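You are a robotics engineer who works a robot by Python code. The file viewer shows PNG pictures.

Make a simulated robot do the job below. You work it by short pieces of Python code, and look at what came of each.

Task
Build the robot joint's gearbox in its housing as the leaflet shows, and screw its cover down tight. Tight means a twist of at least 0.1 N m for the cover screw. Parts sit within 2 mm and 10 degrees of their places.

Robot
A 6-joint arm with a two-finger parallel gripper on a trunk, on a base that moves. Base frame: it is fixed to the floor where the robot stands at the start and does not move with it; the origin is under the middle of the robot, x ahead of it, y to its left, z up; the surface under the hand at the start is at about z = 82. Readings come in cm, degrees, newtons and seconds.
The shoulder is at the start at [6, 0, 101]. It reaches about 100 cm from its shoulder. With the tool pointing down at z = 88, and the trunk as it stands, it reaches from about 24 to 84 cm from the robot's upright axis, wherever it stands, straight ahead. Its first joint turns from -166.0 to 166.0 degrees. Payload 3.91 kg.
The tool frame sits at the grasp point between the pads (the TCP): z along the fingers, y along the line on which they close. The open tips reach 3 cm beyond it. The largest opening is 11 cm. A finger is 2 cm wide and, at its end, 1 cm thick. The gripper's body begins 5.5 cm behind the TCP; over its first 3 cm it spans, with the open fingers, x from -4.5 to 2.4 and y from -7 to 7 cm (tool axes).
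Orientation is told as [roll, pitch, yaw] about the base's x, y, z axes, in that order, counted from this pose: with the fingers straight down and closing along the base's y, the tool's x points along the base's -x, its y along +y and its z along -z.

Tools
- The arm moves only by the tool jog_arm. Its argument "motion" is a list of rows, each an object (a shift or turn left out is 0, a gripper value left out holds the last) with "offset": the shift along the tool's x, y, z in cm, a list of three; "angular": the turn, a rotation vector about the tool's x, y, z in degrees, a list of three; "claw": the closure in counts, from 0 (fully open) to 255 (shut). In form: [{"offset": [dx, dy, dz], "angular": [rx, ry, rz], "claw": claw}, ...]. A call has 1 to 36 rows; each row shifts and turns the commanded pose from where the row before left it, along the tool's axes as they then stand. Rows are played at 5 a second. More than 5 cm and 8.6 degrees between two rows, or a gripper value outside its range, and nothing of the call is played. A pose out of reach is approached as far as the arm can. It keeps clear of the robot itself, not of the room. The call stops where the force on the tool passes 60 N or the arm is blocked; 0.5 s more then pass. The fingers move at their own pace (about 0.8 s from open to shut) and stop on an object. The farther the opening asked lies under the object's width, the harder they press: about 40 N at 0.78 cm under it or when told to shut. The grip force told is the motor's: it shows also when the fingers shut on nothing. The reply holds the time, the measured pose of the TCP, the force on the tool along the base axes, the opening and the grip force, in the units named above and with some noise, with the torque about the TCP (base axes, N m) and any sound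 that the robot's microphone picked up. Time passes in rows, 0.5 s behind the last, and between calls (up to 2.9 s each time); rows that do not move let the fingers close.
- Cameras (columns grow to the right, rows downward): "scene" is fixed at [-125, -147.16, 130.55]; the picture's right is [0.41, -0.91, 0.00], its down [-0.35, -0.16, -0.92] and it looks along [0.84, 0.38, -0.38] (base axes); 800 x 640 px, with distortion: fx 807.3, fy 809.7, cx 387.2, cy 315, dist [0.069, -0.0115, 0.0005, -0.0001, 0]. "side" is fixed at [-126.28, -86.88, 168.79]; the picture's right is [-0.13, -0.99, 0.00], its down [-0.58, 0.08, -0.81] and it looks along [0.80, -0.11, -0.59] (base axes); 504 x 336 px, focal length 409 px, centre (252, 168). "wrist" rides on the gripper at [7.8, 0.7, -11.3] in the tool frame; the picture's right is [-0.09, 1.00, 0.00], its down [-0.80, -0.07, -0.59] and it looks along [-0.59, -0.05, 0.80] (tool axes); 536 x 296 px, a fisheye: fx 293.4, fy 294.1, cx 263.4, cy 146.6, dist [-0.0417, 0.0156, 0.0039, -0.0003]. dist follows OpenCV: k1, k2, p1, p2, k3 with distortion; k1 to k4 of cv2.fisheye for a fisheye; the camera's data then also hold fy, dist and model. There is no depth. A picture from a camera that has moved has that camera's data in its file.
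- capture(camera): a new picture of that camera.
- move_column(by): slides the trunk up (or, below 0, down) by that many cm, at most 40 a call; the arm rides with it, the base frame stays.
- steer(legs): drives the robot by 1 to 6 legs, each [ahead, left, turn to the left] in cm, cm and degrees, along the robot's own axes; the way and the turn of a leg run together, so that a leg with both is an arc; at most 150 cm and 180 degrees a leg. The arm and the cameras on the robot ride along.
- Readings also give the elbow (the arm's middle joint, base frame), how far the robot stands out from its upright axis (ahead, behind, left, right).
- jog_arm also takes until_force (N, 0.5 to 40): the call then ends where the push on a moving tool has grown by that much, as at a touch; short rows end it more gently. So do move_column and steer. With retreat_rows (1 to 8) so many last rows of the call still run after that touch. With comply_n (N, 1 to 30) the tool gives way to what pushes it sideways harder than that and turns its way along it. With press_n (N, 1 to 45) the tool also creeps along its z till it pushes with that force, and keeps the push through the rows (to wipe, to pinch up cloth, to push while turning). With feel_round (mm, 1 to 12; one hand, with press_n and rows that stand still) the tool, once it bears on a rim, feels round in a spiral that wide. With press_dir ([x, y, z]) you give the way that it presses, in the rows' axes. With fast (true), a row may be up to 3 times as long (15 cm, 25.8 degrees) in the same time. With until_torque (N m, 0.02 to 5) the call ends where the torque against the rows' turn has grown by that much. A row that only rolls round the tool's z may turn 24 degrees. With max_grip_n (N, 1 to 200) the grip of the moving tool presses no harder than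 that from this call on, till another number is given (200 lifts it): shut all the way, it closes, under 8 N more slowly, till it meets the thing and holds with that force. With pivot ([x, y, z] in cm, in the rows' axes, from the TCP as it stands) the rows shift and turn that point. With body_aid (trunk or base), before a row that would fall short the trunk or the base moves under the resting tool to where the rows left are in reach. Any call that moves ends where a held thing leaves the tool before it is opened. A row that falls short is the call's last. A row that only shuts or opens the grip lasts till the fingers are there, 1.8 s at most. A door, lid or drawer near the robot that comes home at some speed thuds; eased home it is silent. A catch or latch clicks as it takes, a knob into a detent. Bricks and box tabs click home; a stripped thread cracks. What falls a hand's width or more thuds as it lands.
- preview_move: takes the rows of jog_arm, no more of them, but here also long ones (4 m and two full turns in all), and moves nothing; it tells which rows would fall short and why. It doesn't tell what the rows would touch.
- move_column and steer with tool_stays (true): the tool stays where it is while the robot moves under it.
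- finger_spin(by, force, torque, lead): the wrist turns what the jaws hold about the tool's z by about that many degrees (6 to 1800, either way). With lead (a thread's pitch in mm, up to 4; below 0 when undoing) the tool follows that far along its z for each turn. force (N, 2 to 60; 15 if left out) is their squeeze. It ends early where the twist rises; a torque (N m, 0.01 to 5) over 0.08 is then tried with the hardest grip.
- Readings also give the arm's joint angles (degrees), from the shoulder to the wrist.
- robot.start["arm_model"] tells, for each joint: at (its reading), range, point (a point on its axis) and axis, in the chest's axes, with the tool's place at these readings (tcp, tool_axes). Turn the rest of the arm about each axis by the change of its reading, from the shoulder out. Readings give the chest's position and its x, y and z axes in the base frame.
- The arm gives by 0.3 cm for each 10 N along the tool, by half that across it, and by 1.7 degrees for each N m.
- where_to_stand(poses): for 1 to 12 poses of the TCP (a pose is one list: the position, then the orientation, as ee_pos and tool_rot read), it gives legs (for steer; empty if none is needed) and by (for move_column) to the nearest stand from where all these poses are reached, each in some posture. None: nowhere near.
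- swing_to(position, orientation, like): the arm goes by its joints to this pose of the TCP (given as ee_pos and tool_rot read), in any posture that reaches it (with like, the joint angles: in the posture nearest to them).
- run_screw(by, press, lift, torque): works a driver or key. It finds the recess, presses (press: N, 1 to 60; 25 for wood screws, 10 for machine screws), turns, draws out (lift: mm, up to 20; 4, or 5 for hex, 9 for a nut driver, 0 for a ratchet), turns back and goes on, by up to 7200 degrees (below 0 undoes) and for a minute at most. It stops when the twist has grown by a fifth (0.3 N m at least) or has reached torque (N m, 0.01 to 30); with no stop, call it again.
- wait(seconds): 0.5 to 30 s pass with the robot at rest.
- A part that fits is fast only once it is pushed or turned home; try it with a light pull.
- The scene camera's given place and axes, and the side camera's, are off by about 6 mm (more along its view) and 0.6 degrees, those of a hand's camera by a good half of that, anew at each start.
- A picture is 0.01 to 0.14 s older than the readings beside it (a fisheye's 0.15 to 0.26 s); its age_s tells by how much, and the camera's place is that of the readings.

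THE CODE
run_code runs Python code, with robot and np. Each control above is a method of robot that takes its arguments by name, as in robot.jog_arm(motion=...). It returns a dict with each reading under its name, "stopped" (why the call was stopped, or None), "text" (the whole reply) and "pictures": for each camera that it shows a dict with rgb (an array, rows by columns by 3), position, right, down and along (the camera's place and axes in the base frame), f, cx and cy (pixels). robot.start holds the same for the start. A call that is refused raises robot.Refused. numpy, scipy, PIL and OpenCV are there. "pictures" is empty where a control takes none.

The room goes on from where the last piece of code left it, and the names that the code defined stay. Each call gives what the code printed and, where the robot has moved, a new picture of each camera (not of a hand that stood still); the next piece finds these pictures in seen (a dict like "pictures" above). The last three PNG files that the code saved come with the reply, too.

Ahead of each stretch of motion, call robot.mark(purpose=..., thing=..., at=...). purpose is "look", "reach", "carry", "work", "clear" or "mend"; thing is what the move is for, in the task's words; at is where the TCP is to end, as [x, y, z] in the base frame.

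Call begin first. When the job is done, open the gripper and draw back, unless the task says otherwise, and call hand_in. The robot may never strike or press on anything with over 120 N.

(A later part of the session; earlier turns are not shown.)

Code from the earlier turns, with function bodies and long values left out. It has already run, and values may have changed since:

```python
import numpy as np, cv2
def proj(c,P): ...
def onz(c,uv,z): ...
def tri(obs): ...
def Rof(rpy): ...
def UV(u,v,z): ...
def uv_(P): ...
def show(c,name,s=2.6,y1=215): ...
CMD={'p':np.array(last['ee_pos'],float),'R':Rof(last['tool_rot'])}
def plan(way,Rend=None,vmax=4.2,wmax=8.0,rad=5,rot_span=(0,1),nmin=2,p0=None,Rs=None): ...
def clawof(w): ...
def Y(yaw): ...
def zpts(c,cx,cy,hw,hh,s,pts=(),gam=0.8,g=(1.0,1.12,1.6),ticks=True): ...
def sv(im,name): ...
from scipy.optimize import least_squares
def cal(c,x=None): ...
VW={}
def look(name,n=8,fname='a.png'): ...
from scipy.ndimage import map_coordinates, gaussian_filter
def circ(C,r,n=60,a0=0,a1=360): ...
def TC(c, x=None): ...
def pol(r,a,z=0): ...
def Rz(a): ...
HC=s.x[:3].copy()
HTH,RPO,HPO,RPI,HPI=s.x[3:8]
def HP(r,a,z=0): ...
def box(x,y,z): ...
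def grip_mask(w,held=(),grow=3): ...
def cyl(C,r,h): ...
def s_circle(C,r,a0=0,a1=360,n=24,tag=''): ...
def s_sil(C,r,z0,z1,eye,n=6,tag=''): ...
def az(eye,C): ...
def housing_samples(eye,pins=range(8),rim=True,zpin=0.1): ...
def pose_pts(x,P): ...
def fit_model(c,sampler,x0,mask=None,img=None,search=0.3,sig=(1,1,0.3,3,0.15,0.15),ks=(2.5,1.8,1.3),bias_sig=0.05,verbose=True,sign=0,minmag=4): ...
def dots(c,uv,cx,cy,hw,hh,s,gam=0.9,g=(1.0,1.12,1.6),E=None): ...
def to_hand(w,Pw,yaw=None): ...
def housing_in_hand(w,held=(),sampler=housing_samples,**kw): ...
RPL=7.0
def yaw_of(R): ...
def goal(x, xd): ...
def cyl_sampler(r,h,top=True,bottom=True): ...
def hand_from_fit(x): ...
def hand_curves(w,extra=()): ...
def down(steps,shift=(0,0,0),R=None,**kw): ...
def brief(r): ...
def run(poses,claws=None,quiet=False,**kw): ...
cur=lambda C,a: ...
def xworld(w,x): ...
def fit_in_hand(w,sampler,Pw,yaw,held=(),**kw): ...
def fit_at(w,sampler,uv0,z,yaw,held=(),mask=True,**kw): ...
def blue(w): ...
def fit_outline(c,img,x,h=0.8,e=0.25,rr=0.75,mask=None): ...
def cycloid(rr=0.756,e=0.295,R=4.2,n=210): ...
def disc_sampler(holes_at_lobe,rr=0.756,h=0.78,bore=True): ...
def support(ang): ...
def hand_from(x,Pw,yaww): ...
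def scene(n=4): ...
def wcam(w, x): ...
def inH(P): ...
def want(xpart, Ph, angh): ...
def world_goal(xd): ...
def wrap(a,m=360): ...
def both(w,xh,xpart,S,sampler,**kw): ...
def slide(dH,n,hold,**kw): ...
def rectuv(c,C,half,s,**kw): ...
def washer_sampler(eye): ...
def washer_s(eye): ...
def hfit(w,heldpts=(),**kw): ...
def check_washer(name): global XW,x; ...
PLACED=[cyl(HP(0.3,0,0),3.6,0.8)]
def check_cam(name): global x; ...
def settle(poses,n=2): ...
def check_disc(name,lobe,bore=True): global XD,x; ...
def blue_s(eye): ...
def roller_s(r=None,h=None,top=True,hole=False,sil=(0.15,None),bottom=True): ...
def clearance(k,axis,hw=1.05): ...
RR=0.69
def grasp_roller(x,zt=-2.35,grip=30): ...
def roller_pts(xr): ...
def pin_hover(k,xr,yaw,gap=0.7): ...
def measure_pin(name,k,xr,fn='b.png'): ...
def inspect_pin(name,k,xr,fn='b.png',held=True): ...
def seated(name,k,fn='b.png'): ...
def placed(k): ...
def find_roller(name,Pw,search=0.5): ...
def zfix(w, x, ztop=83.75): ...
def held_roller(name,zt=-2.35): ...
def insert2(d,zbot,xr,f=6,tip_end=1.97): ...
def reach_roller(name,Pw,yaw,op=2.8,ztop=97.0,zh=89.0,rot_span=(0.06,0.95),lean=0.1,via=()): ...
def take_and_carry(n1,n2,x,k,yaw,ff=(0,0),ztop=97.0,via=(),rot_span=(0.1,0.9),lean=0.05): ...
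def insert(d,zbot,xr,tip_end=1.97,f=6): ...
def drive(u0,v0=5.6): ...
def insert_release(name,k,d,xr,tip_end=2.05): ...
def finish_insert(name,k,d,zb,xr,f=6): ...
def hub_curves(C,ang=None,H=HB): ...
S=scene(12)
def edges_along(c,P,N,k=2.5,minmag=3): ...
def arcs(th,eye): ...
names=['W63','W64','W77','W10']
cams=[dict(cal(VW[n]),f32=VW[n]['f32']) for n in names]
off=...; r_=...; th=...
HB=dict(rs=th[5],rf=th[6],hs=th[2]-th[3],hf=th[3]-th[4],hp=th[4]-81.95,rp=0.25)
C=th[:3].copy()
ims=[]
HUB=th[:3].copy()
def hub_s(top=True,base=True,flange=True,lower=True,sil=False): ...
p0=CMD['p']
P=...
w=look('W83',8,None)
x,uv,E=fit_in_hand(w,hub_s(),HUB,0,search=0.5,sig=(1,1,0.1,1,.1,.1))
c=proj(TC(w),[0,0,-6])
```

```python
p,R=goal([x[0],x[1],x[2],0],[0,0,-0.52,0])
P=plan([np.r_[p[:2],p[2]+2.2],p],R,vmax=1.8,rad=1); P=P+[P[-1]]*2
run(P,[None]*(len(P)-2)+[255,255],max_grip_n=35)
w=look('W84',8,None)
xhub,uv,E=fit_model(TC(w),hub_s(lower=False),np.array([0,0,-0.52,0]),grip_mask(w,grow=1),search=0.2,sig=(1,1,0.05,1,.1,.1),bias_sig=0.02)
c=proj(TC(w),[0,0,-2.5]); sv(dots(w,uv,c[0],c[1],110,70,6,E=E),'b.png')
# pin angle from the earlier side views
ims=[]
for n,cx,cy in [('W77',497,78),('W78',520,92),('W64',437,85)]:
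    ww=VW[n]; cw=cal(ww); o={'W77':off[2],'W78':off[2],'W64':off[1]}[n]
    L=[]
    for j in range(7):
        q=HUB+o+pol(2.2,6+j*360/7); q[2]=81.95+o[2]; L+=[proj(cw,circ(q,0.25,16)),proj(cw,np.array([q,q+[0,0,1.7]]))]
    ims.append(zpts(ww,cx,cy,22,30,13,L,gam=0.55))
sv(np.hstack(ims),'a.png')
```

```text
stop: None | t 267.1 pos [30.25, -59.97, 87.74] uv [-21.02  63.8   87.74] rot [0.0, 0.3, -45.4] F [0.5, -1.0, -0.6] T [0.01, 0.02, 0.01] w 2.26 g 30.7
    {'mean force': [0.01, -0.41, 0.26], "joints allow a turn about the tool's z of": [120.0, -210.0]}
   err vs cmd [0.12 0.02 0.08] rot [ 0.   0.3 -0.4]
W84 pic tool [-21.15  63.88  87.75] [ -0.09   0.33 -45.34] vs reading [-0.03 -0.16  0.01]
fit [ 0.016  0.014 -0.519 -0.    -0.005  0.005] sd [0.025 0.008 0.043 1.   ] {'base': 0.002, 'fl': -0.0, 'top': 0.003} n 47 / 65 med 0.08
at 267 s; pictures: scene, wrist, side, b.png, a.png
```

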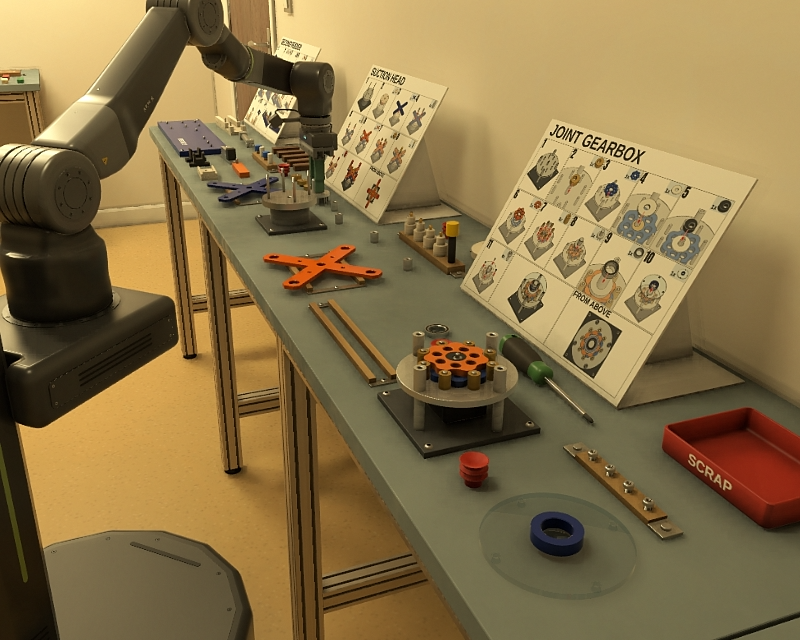

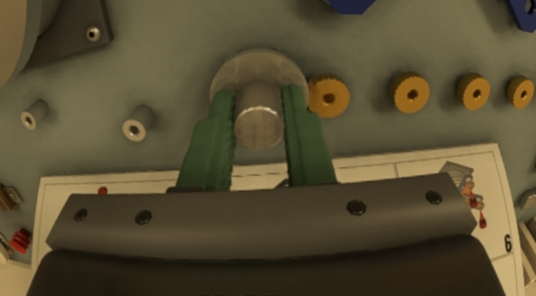

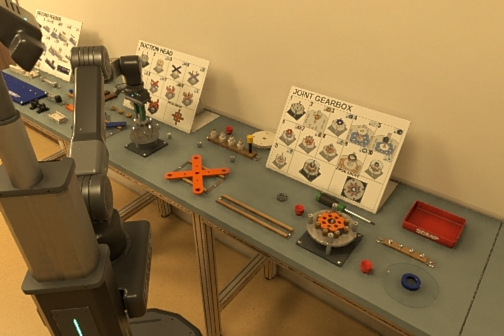

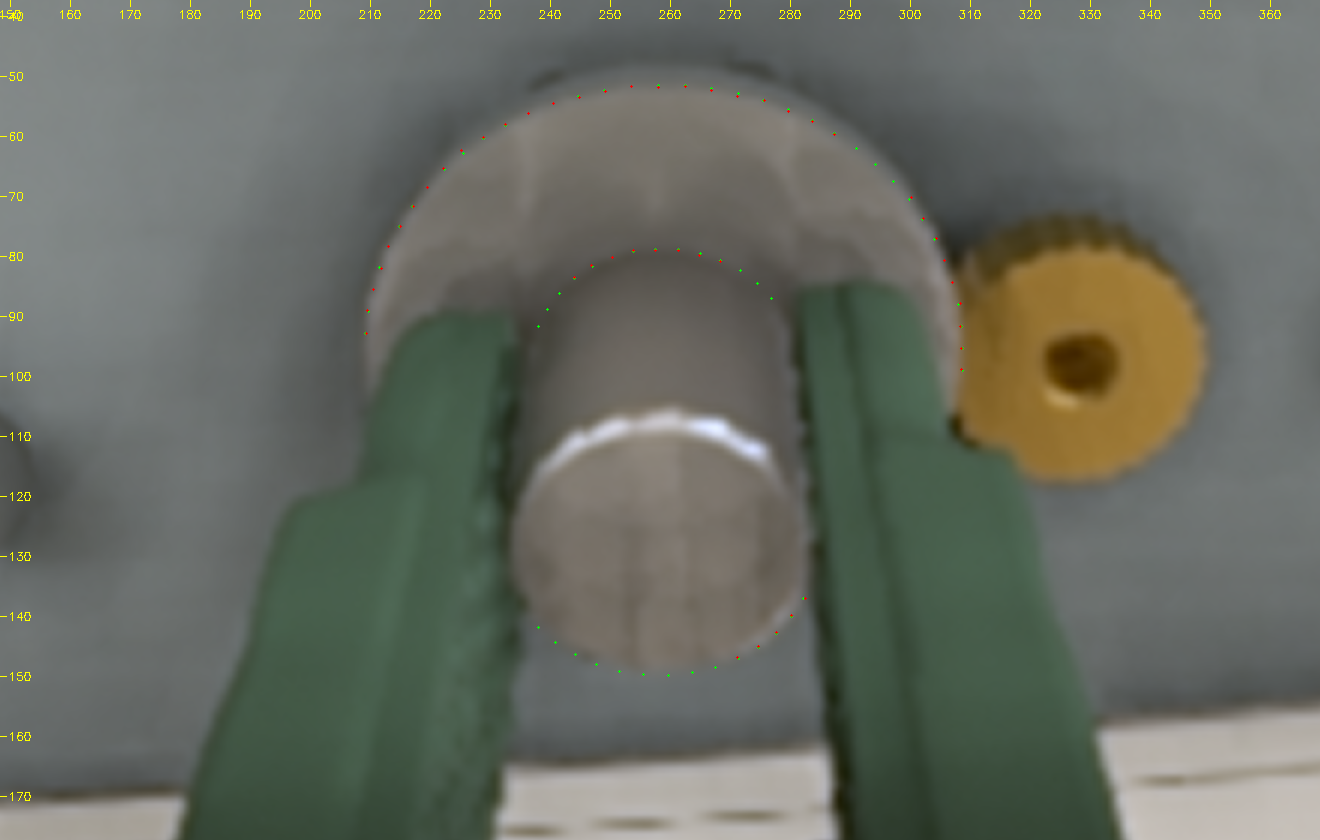

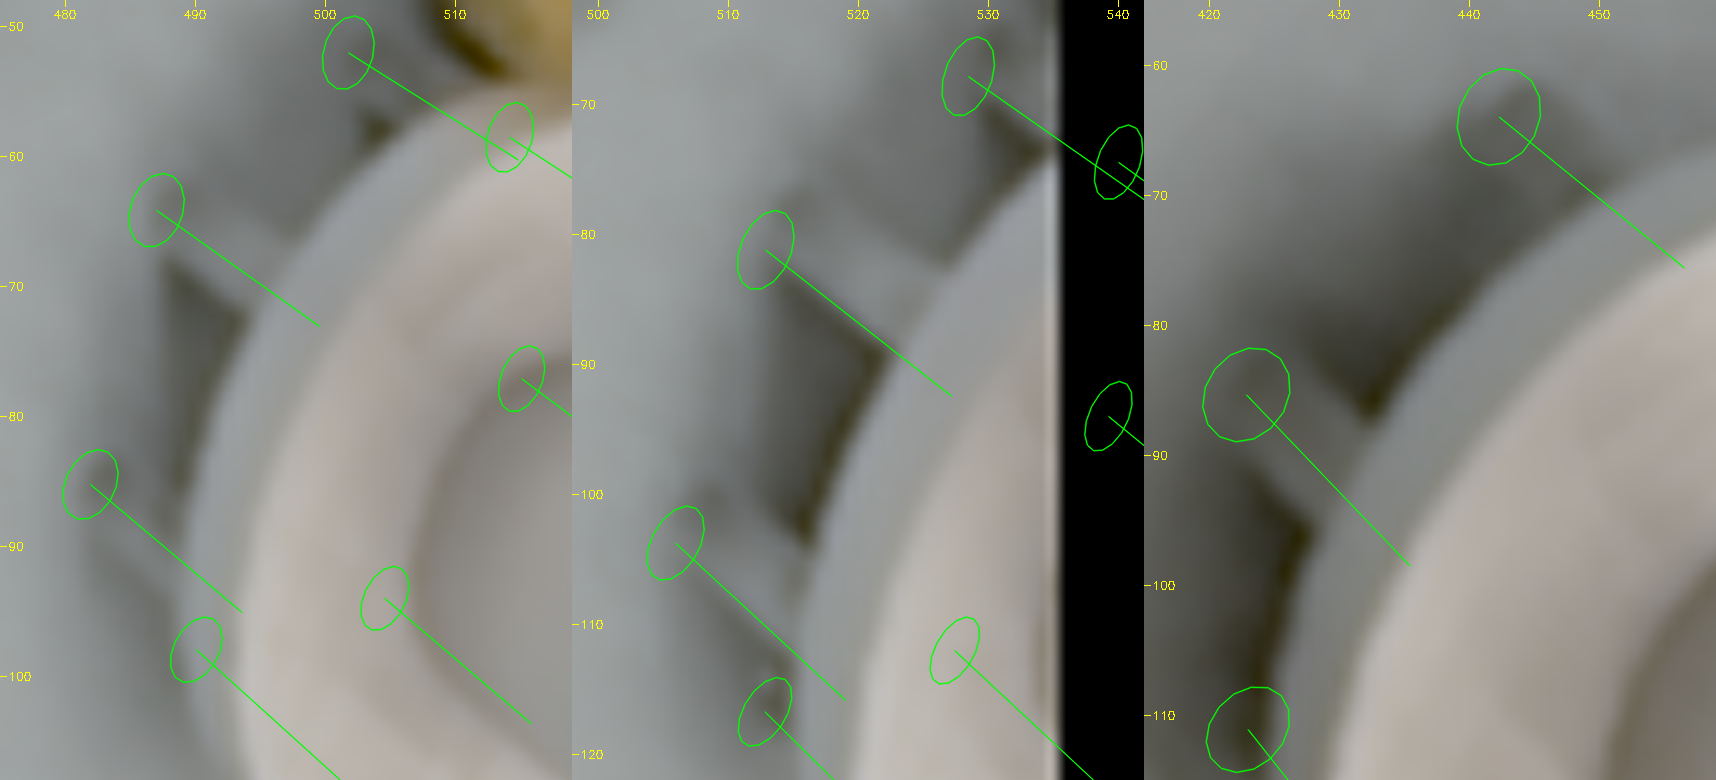

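```python
A=[]
for px in [(239.5,50.0),(274,48.6)]:
    q=onz(TC(w),px,xhub[2]-5.2)-xhub[:3]; a=np.degrees(np.arctan2(q[1],q[0])); A.append(a%(360/7)); print(np.hypot(*q[:2]).round(2),round(a,1),round(a%(360/7),1))
print('from side views',(6+45.35)%(360/7))
def m7(a): return (a+180/7)%(360/7)-180/7
ah=np.mean([m7(A[0]),m7(A[1]),m7(6+45.35)]); print('pin angle in hand',ah)
yaw=-57+m7(HTH+25.714-ah+57); print('yaw',yaw)
HH=5.22
p=HC+[0,0,2.55+HH]-Rz(yaw)@xhub[:3]; p0=CMD['p']
robot.mark(purpose='carry',thing='output hub',at=[float(p[0]),float(p[1]),float(p[2]-2.4)])
CMD['R']=Rof([-0.03,0.15,-45.35])
P=settle(plan([np.r_[p0[:2],100.5],np.r_[p[:2],99.5],p],Y(yaw),rad=4,rot_span=(0.2,0.9)))
for q in P[:6]+P[-7:]: print(uv_(q[0]))
run(P)
w=look('W85',8,None); S=scene(12)
show(w,'a.png'); sv(zpts(S,458,345,45,40,12,g=(1,1,1)),'b.png')
```

```text
2.35 -155.9 49.8
2.3 153.3 50.4
from side views 51.35
pin angle in hand -0.8994806485252861
yaw -56.51221087120134
[-21.12  63.72  88.34]
[-21.12  63.72  90.38]
[-21.12  63.72  93.79]
[-21.26  63.7   97.87]
[-24.1   63.37 100.39]
[-28.16  62.89 100.43]
[-109.38   53.33   99.58]
[-113.44   52.85   99.54]
[-116.58   52.48   98.51]
[-117.34   52.4    96.66]
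[-117.36   52.39   95.98]
[-117.36   52.39   95.98]
[-117.36   52.39   95.98]
stop: None | t 274.4 pos [-45.53, -120.4, 95.93] uv [-117.33   52.94   95.93] rot [-0.1, -0.2, -56.1] F [0.4, 0.2, -1.3] T [0.01, 0.02, 0.02] w 2.26 g 30.8
    {'mean force': [-0.15, 0.21, -1.12], "joints allow a turn about the tool's z of": [200.0, -140.0]}
   err vs cmd [ 0.41 -0.37 -0.05] rot [-0.1  -0.2   0.41]
W85 pic tool [-117.24   53.01   95.92] [ -0.16  -0.18 -56.02] vs reading [ 0.11  0.01 -0.01]
at 274 s; pictures: scene, wrist, side, a.png, b.png
```

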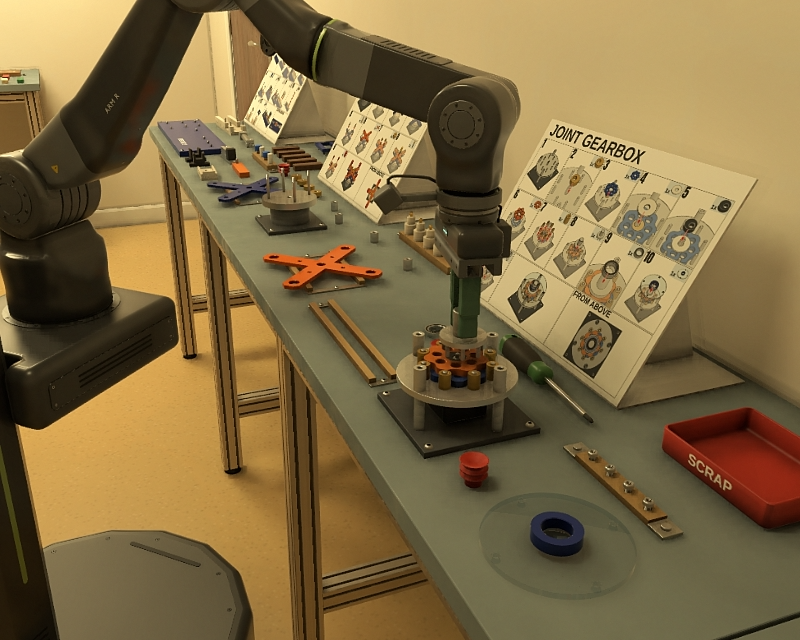

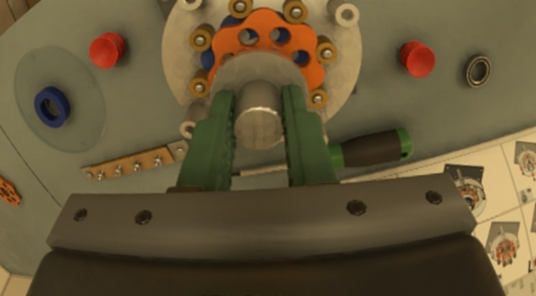

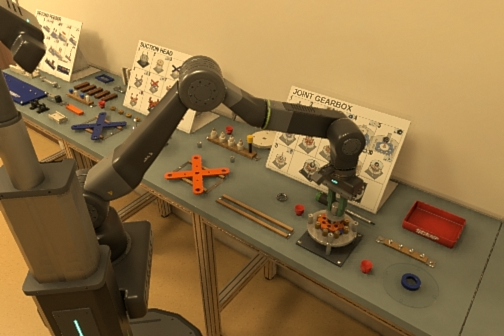

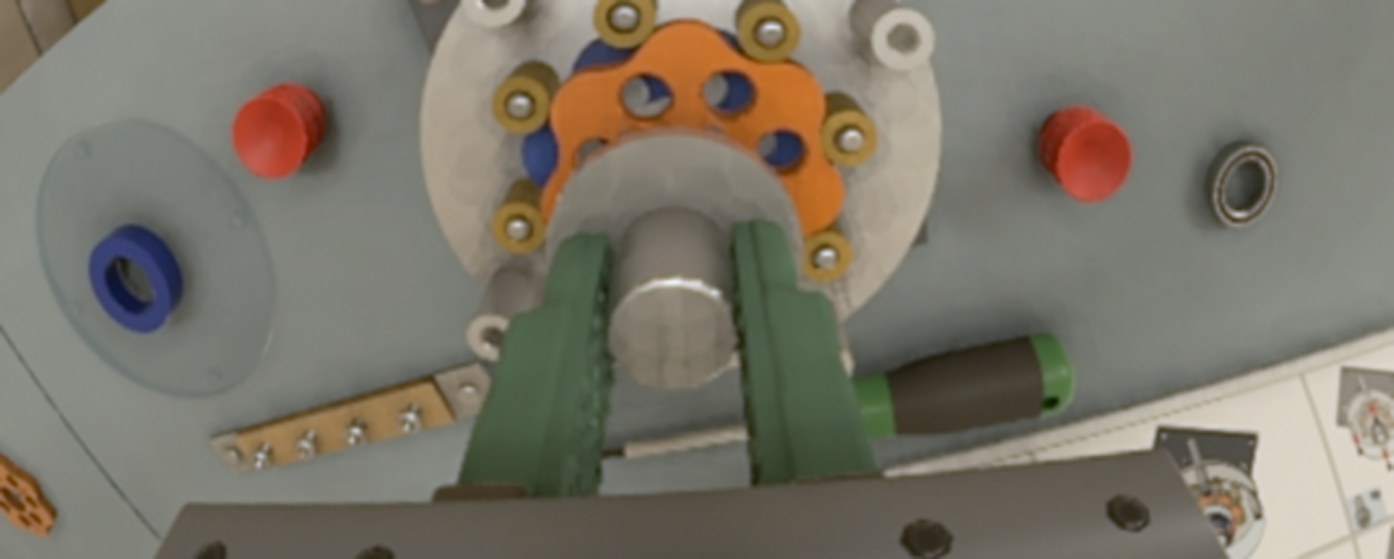

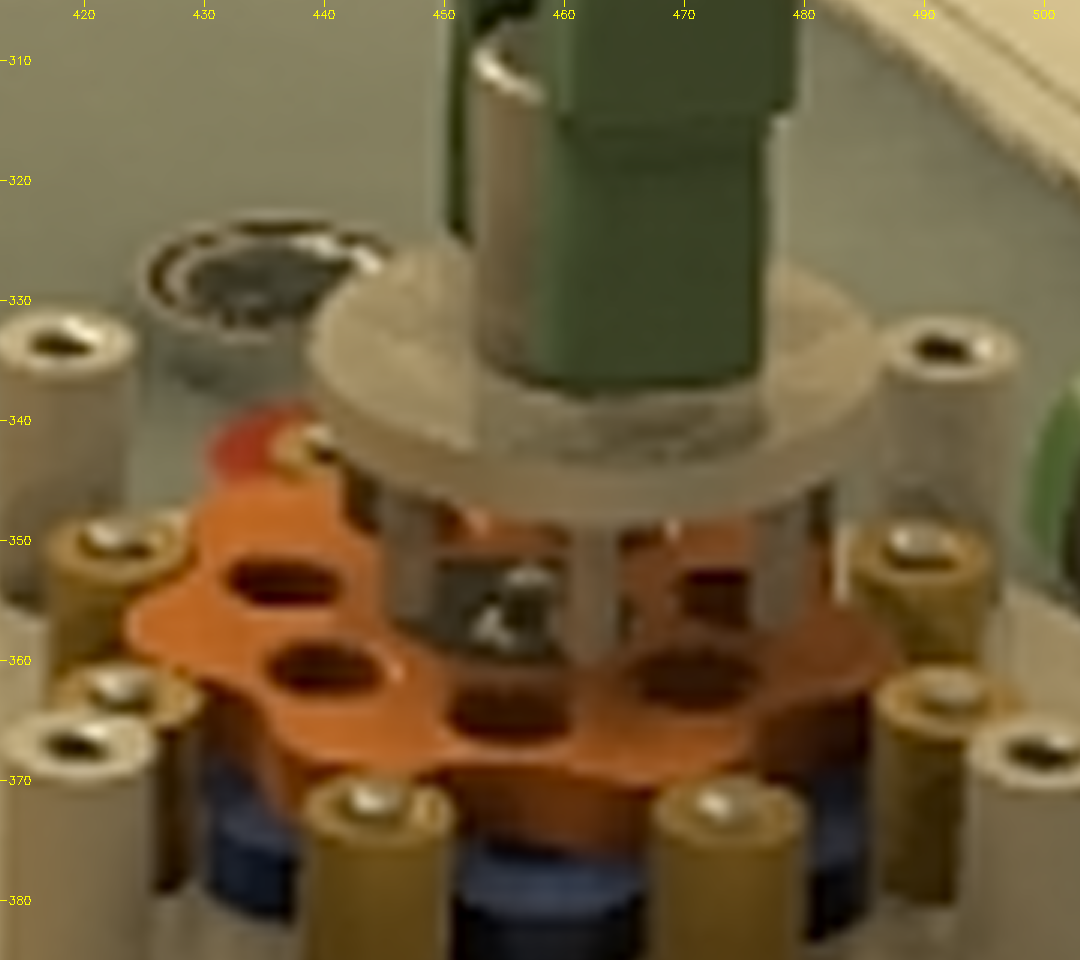

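```python
PLACED_OLD=list(PLACED); PLACED[:]=[]
def housing2(eye,rollers=True,rim=True):
    S_=[]
    for k in range(4):
        C=pol(6.2,22.5+90*k); S_+=s_circle(C+[0,0,2.7],0.7,n=20,tag='post')+s_sil(C,0.7,0.2,2.3,eye,5,'post')
    if rollers:
        for k in range(8): S_+=s_circle(pol(4.2,45*k,1.8),RR,n=16,tag='roller')
    if rim: S_+=[s for s in s_circle(np.zeros(3),RPL,n=120,tag='rim') if abs((np.degrees(np.arctan2(s[0][1],s[0][0]))-22.5+45)%90-45)>11]
    return S_
def hub_scene(eye):
    a=az(eye,(0,0)); H=HB; zb=-H['hs']-H['hf']
    S_=s_circle([0,0,-H['hs']],H['rf'],a-125,a+125,50,'fl')+s_circle([0,0,zb],H['rf'],a-70,a+70,24,'low')
    for j in range(7):
        C=pol(2.2,j*360/7)
        if abs(wrap(j*360/7-a))<65:
            S_+=s_sil(C,H['rp'],-HH+0.15,zb-0.45,eye,8,'pin')+s_circle(C-[0,0,HH],H['rp'],a-50,a+50,3,'tip')
    return S_
def hub_pts(x): return [cyl(x[:3]-[0,0,HB['hs']+HB['hf']],HB['rf']+0.05,HB['hf']),cyl(x[:3]-[0,0,HB['hs']],1.2,HB['hs'])]
def measure_hub(w,S,ah,scene_fit=True):
    x2,uv,E=fit_model(TC(w),hub_s(lower=False),np.r_[xhub[:3],0],grip_mask(w,grow=1),search=0.08,sig=(1,1,0.03,1,.1,.1),bias_sig=0.02)
    xh,uvh=hfit(w,hub_pts(x2),sampler=housing2); p,Hw=hand_from_fit(xh); cw=wcam(w,xh); Pw=p+Hw@x2[:3]; aw=HTH+ah-xh[3]
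    print('   wrist: top',inH(Pw),'tips',inH(p+Hw@(x2[:3]-[0,0,HH])),'angle err',m7(aw-HTH-25.714).round(2),'tilt',xh[4:].round(2))
    c=proj(TC(w),[0,0,-5]); sv(dots(w,np.vstack([uv,uvh]),c[0],c[1]+10,120,80,5.5),'a.png')
    if scene_fit:
        xs,uvs,Es=fit_model(S,hub_scene,np.r_[Pw,aw],search=0.1,sig=(1,1,0.03,5,.5,.5),ks=(1.8,1.3,1.0),bias_sig=0.04)
        f_=np.array([0,0,-HB['hs']]); Pb,e=tri([(cw,proj(cw,Pw+f_)),(S,proj(S,pose_pts(xs,f_)))])
        print('   both: flange',inH(Pb),e,'scene angle err',m7(xs[3]-HTH-25.714).round(2))
        sv(dots(S,uvs,460,350,35,25,18,g=(1,1,1),E=Es),'b.png')
    return x2,xh
HB['hf']=0.55
x2,xh=measure_hub(w,S,ah)
```

```text
fit [ 0.023  0.003 -0.523 -0.    -0.003  0.002] sd [0.019 0.01  0.029 1.   ] {'base': 0.002, 'fl': 0.001, 'top': -0.012} n 55 / 65 med 0.09
   housing in hand [ -0.524   0.147  -8.236 -78.452   0.19    0.16 ] n 155 / 170 vs reading [ 0.07  0.34 -0.01  0.08]
   wrist: top [0.221 0.491 7.715] tips [0.241 0.502 2.495] angle err 0.41 tilt [0.19 0.16]
fit [ -45.805 -120.547   95.411  302.8     -0.116   -0.389] sd [0.067 0.025 0.03  0.513] {'fl': -0.02, 'low': 0.058, 'pin': -0.008, 'tip': -0.275} n 115 / 131 med 0.11
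   both: flange [0.222 0.49  4.759] [array([-0. , -0.2]), array([ 0.1, -0.1])] scene angle err 0.21
at 274 s; pictures: a.png, b.png
```

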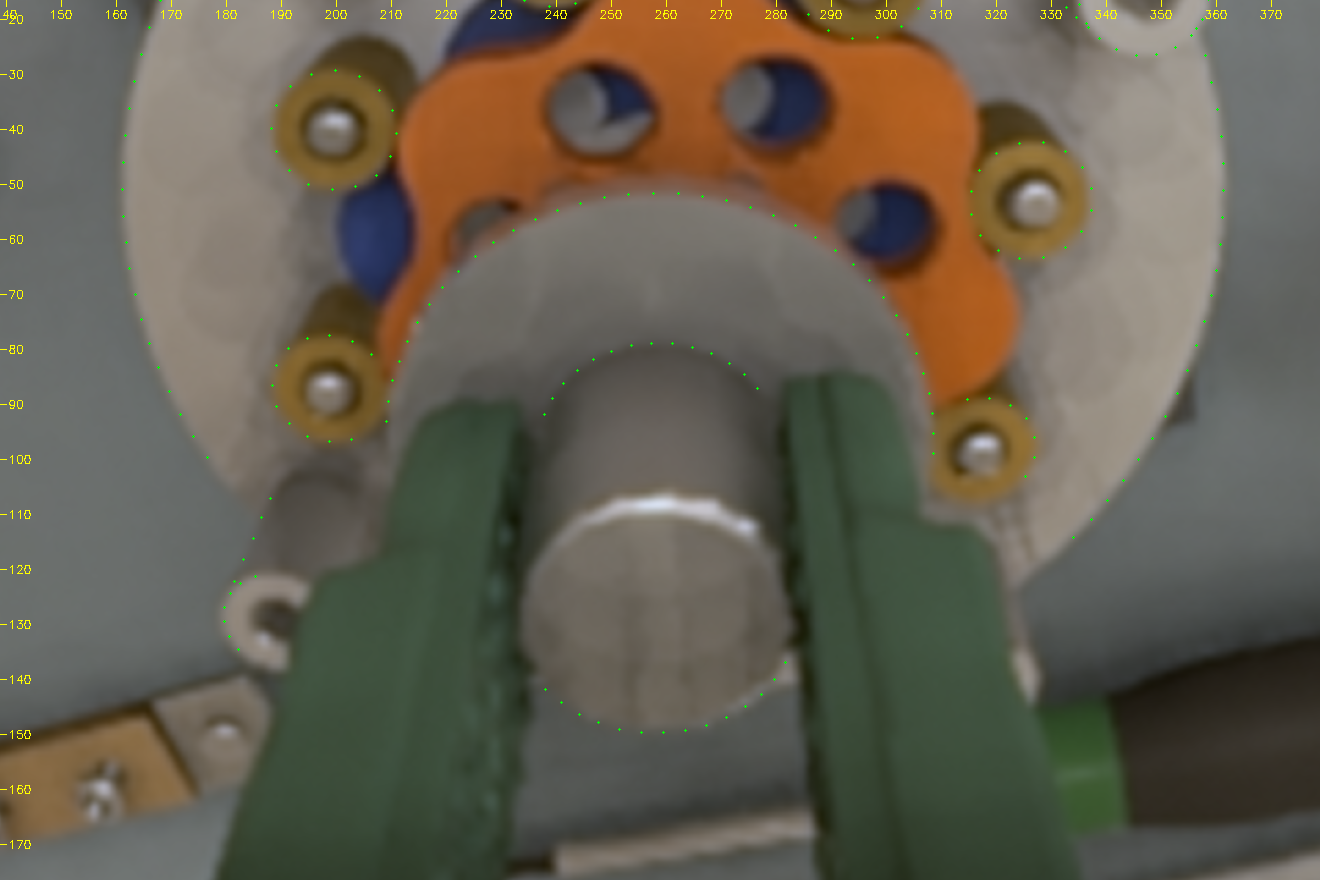

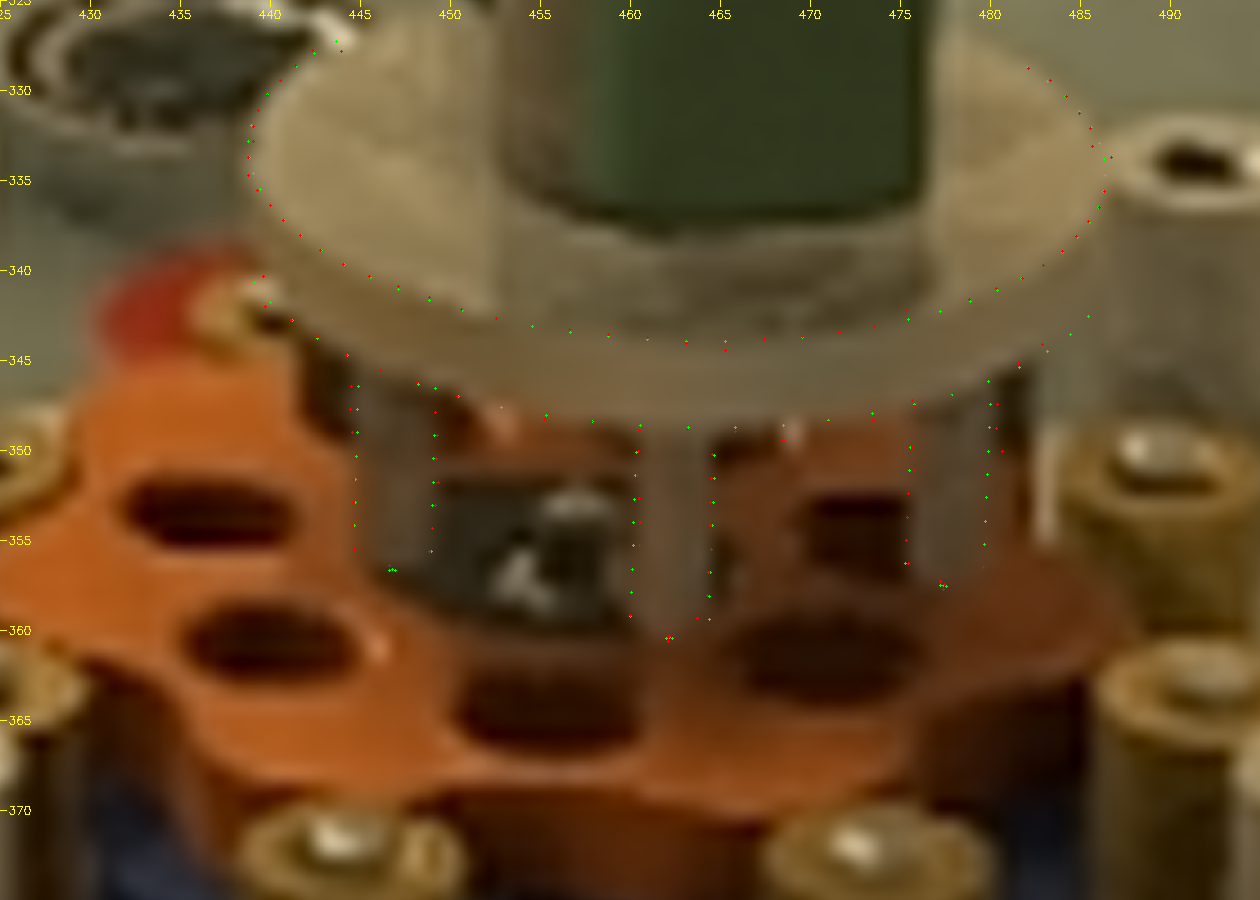

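```python
sh=Rz(HTH)@np.array([-0.235-0.07,-0.495+0.01,0]); p0=CMD['p'].copy(); R=Y(yaw_of(CMD['R'])-0.3)
P=[(p0+sh*f-[0,0,dz],R) for f,dz in [(0.5,0.1),(1,0.25),(1,0.45),(1,0.65),(1,0.85),(1,1.1),(1,1.3),(1,1.3)]]
r=run(P,until_force=5)
w=look('W86',8,None); S=scene(8)
x2,xh=measure_hub(w,S,ah)
```

```text
stop: None | t 276.2 pos [-45.56, -119.88, 94.51] uv [-116.98   52.55   94.51] rot [-0.2, 0.0, -56.5] F [-0.3, 0.1, -0.9] T [0.0, -0.01, 0.03] w 2.26 g 30.6
    {"joints allow a turn about the tool's z of": [200.0, -140.0]}
   err vs cmd [ 0.51 -0.41 -0.17] rot [-0.2   0.    0.31]
W86 pic tool [-117.     52.54   94.65] [ -0.12  -0.02 -56.54] vs reading [-0.02 -0.01  0.14]
fit [ 0.02   0.003 -0.524  0.001  0.015 -0.001] sd [0.018 0.008 0.03  1.   ] {'base': 0.001, 'fl': 0.0, 'top': -0.049} n 63 / 65 med 0.08
   housing in hand [ -0.016  -0.226  -6.943 -77.978   0.131   0.093] n 183 / 201 vs reading [0.05 0.12 0.02 0.04]
   wrist: top [-0.233  0.076  6.419] tips [-0.22   0.082  1.199] angle err -0.06 tilt [0.13 0.09]
fit [ -45.867 -119.969   94.113  301.418   -0.03    -0.517] sd [0.064 0.025 0.03  0.476] {'fl': -0.023, 'low': 0.043, 'pin': 0.005, 'tip': 0.05} n 114 / 131 med 0.11
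   both: flange [-0.228  0.087  3.424] [array([-0. , -0.3]), array([ 0.1, -0.1])] scene angle err -1.17
at 276 s; pictures: scene, wrist, side, a.png, b.png
```

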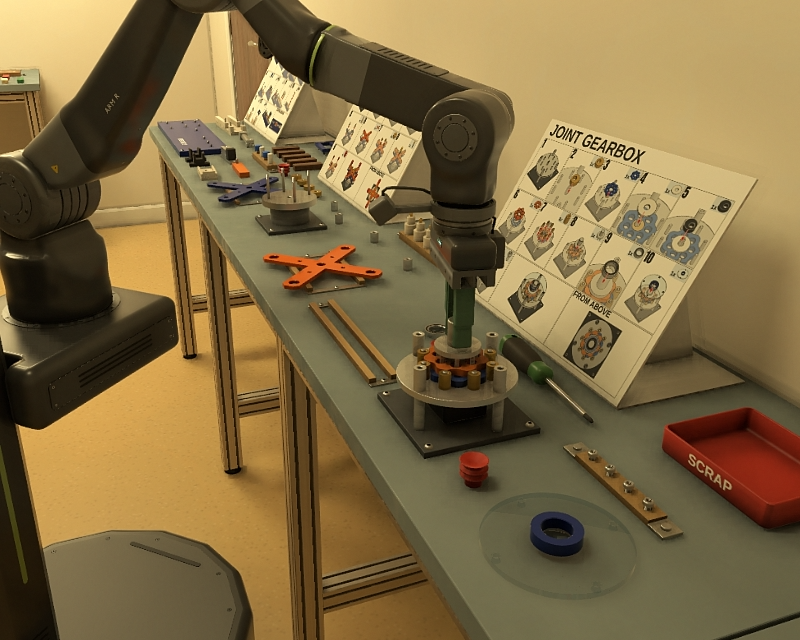

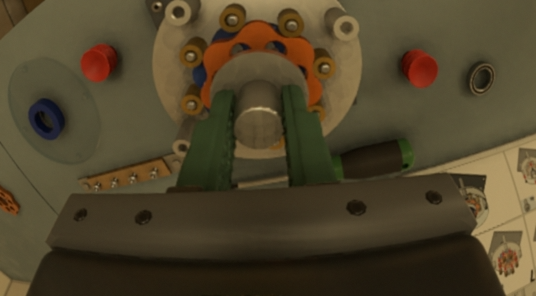

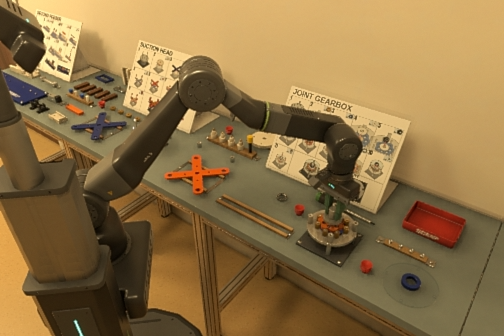

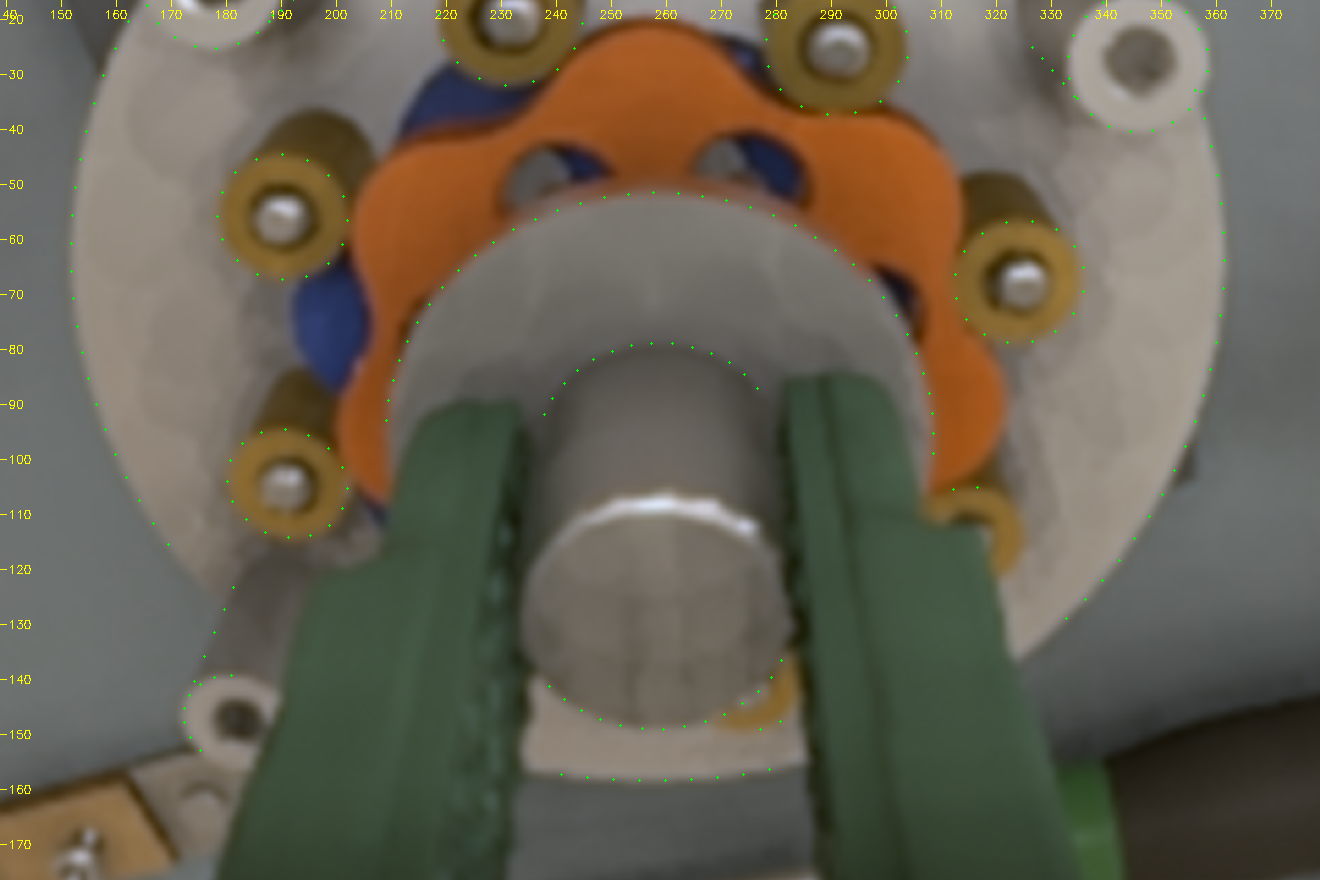

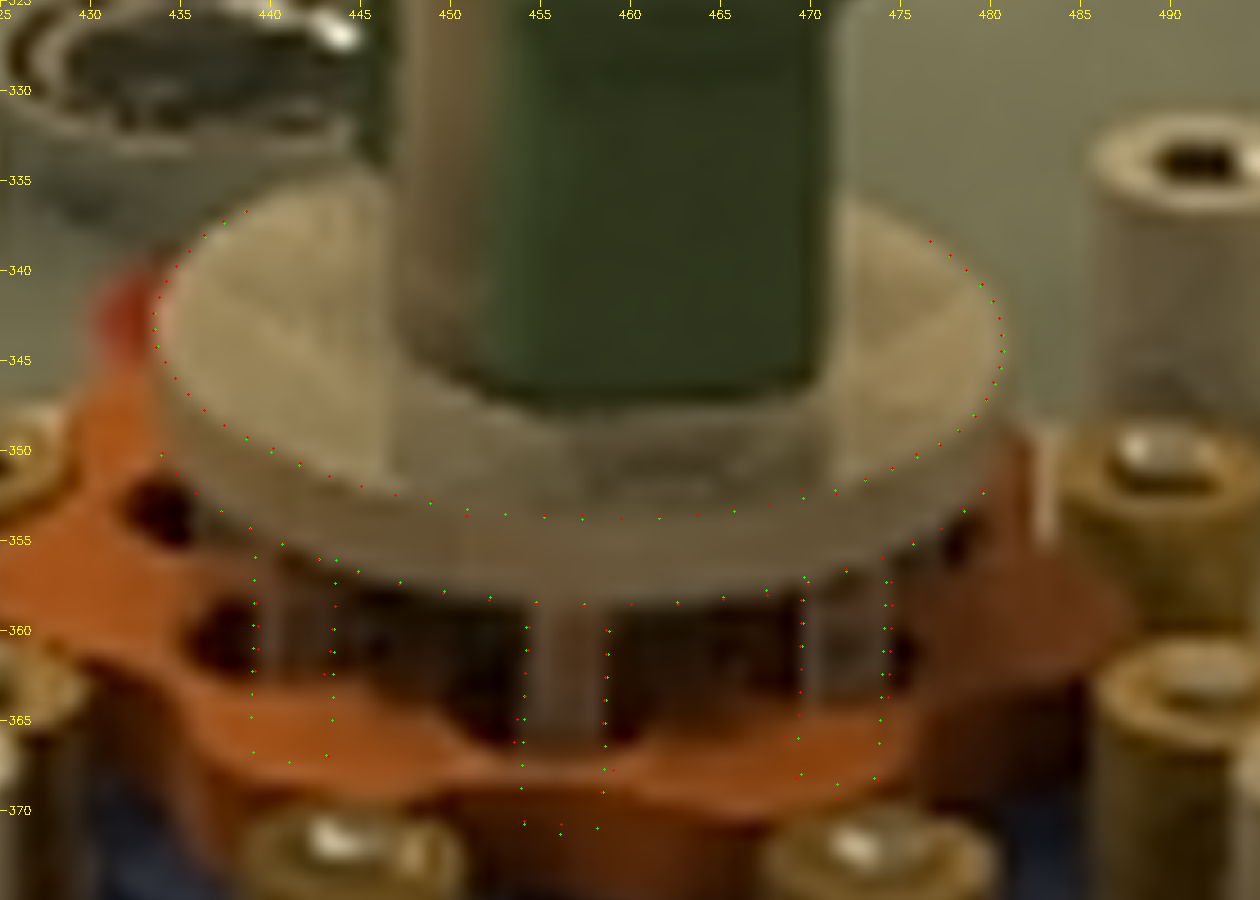

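```python
sh=Rz(HTH)@np.array([0.22,-0.09,0]); p0=CMD['p'].copy(); R=Y(yaw_of(CMD['R'])+0.2)
P=[(p0+sh*f-[0,0,dz],R) for f,dz in [(0.6,0.05),(1,0.12),(1,0.25),(1,0.4),(1,0.55),(1,0.7),(1,0.85),(1,1.0),(1,1.15),(1,1.3),(1,1.4)]]
r=run(P,until_force=6)
w=look('W87',8,None); S=scene(8)
x2,xh=measure_hub(w,S,ah,False); sv(zpts(S,458,352,40,28,16,g=(1,1,1)),'b.png')
```

```text
stop: stopped in row 11: the force on the tool changed by as much as was asked; the commanded pose now lies on the row's line, as far along as the tool got | t 279.1 pos [-45.89, -120.06, 93.59] uv [-117.34   52.45   93.59] rot [-0.2, -0.1, -56.5] F [-0.6, -1.3, -0.4] T [0.02, -0.01, 0.0] w 2.26 g 30.9
    {"joints allow a turn about the tool's z of": [200.0, -140.0], 'stopped in row 11': "the force on the tool changed by as much as was asked; the commanded pose now lies on the row's line, as far along as the tool got"}
W87 pic tool [-117.22   52.38   93.66] [ -0.06  -0.01 -56.59] vs reading [0.04 0.14 0.07]
fit [ 0.018  0.008 -0.525 -0.001 -0.004 -0.003] sd [0.018 0.008 0.031 1.   ] {'base': -0.002, 'fl': -0.001, 'top': -0.039} n 60 / 65 med 0.08
   housing in hand [  0.007   0.037  -5.883 -77.999   0.138   0.076] n 189 / 204 vs reading [-0.05  0.15  0.09 -0.03]
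   wrist: top [0.017 0.001 5.358] tips [0.031 0.005 0.138] angle err -0.04 tilt [0.14 0.08]
at 279 s; pictures: scene, wrist, side, a.png, b.png
```

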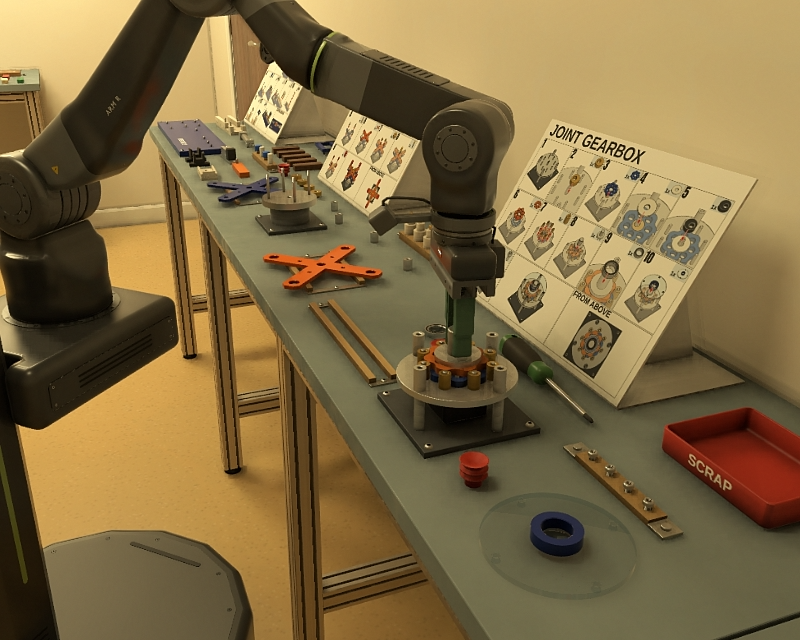

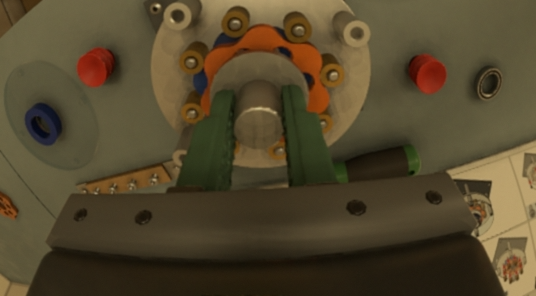

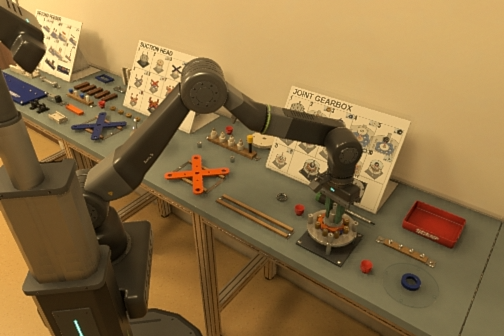

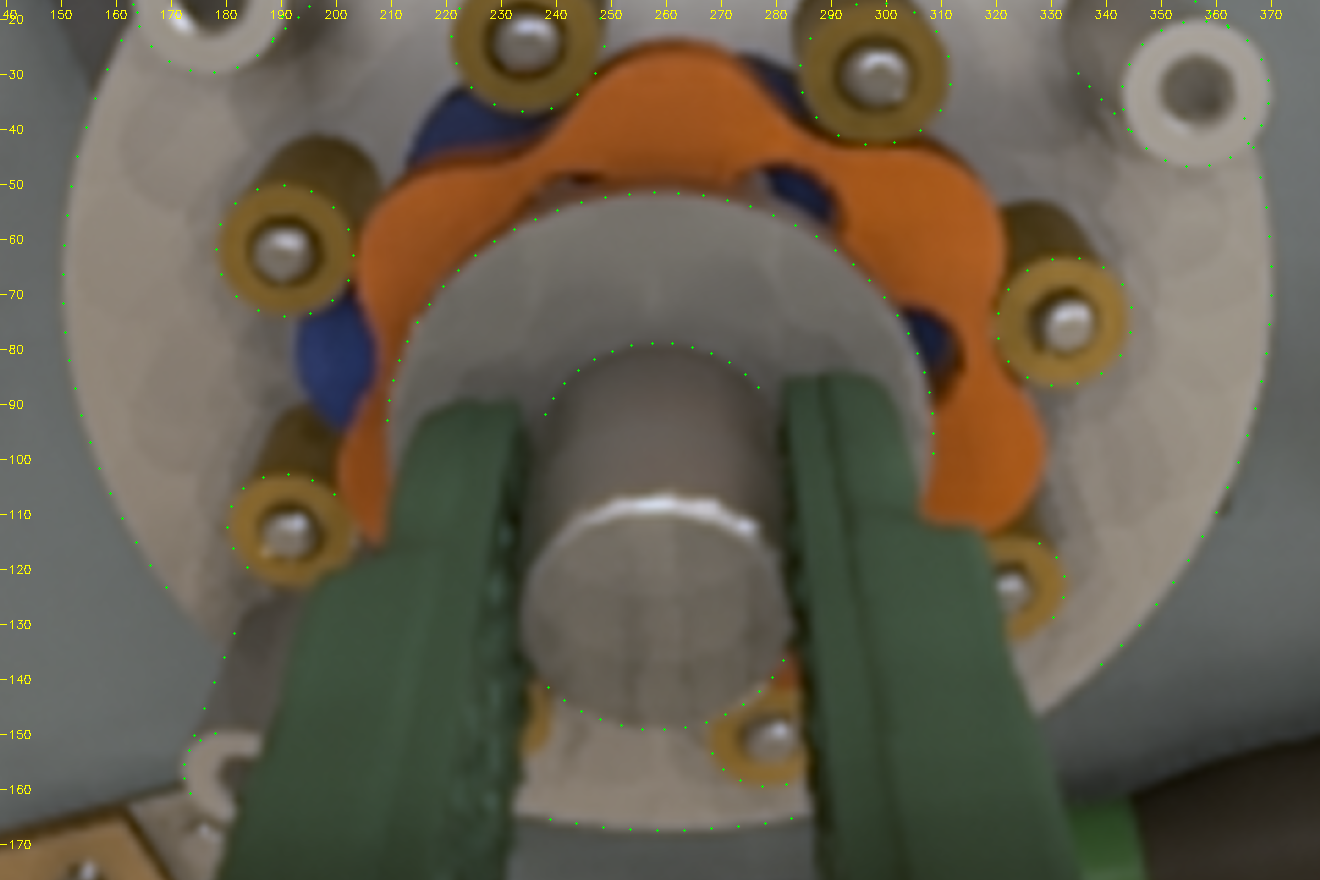

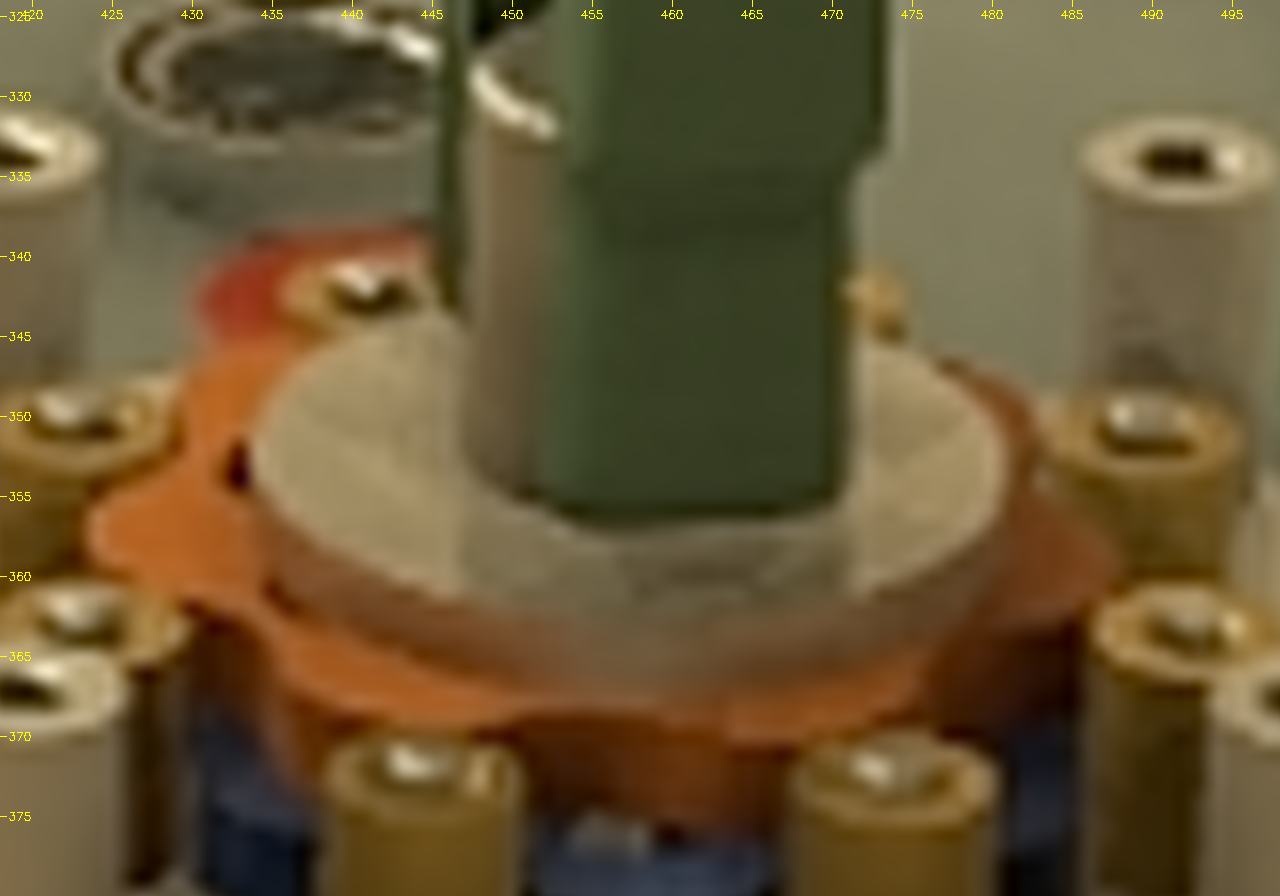

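```python
Pb=UV(-95.55,59.75,82.65); ims=[]
for n in ['W46','W87','W62']:
    ww=VW[n]; cw=cal(ww); c=proj(cw,Pb)
    ims.append(zpts(ww,c[0],c[1],32,32,9,[proj(cw,circ(Pb,r_)) for r_ in (1.2,1.85)]+[proj(cw,circ(Pb-[0,0,0.7],1.85))]))
sv(np.hstack(ims),'a.png')
c=proj(S,Pb); sv(np.hstack([zpts(S,c[0],c[1]+2,18,14,20,[proj(S,circ(Pb,r_)) for r_ in (1.2,1.85)]+[proj(S,circ(Pb-[0,0,0.7],1.85))],g=(1,1,1)),zpts(S,c[0],c[1]+2,18,14,20,[],g=(1,1,1))]),'b.png')
sv(zpts(S,560,285,95,70,7,g=(1,1,1)),'c.png')
```

```text
at 279 s; pictures: a.png, b.png, c.png
```

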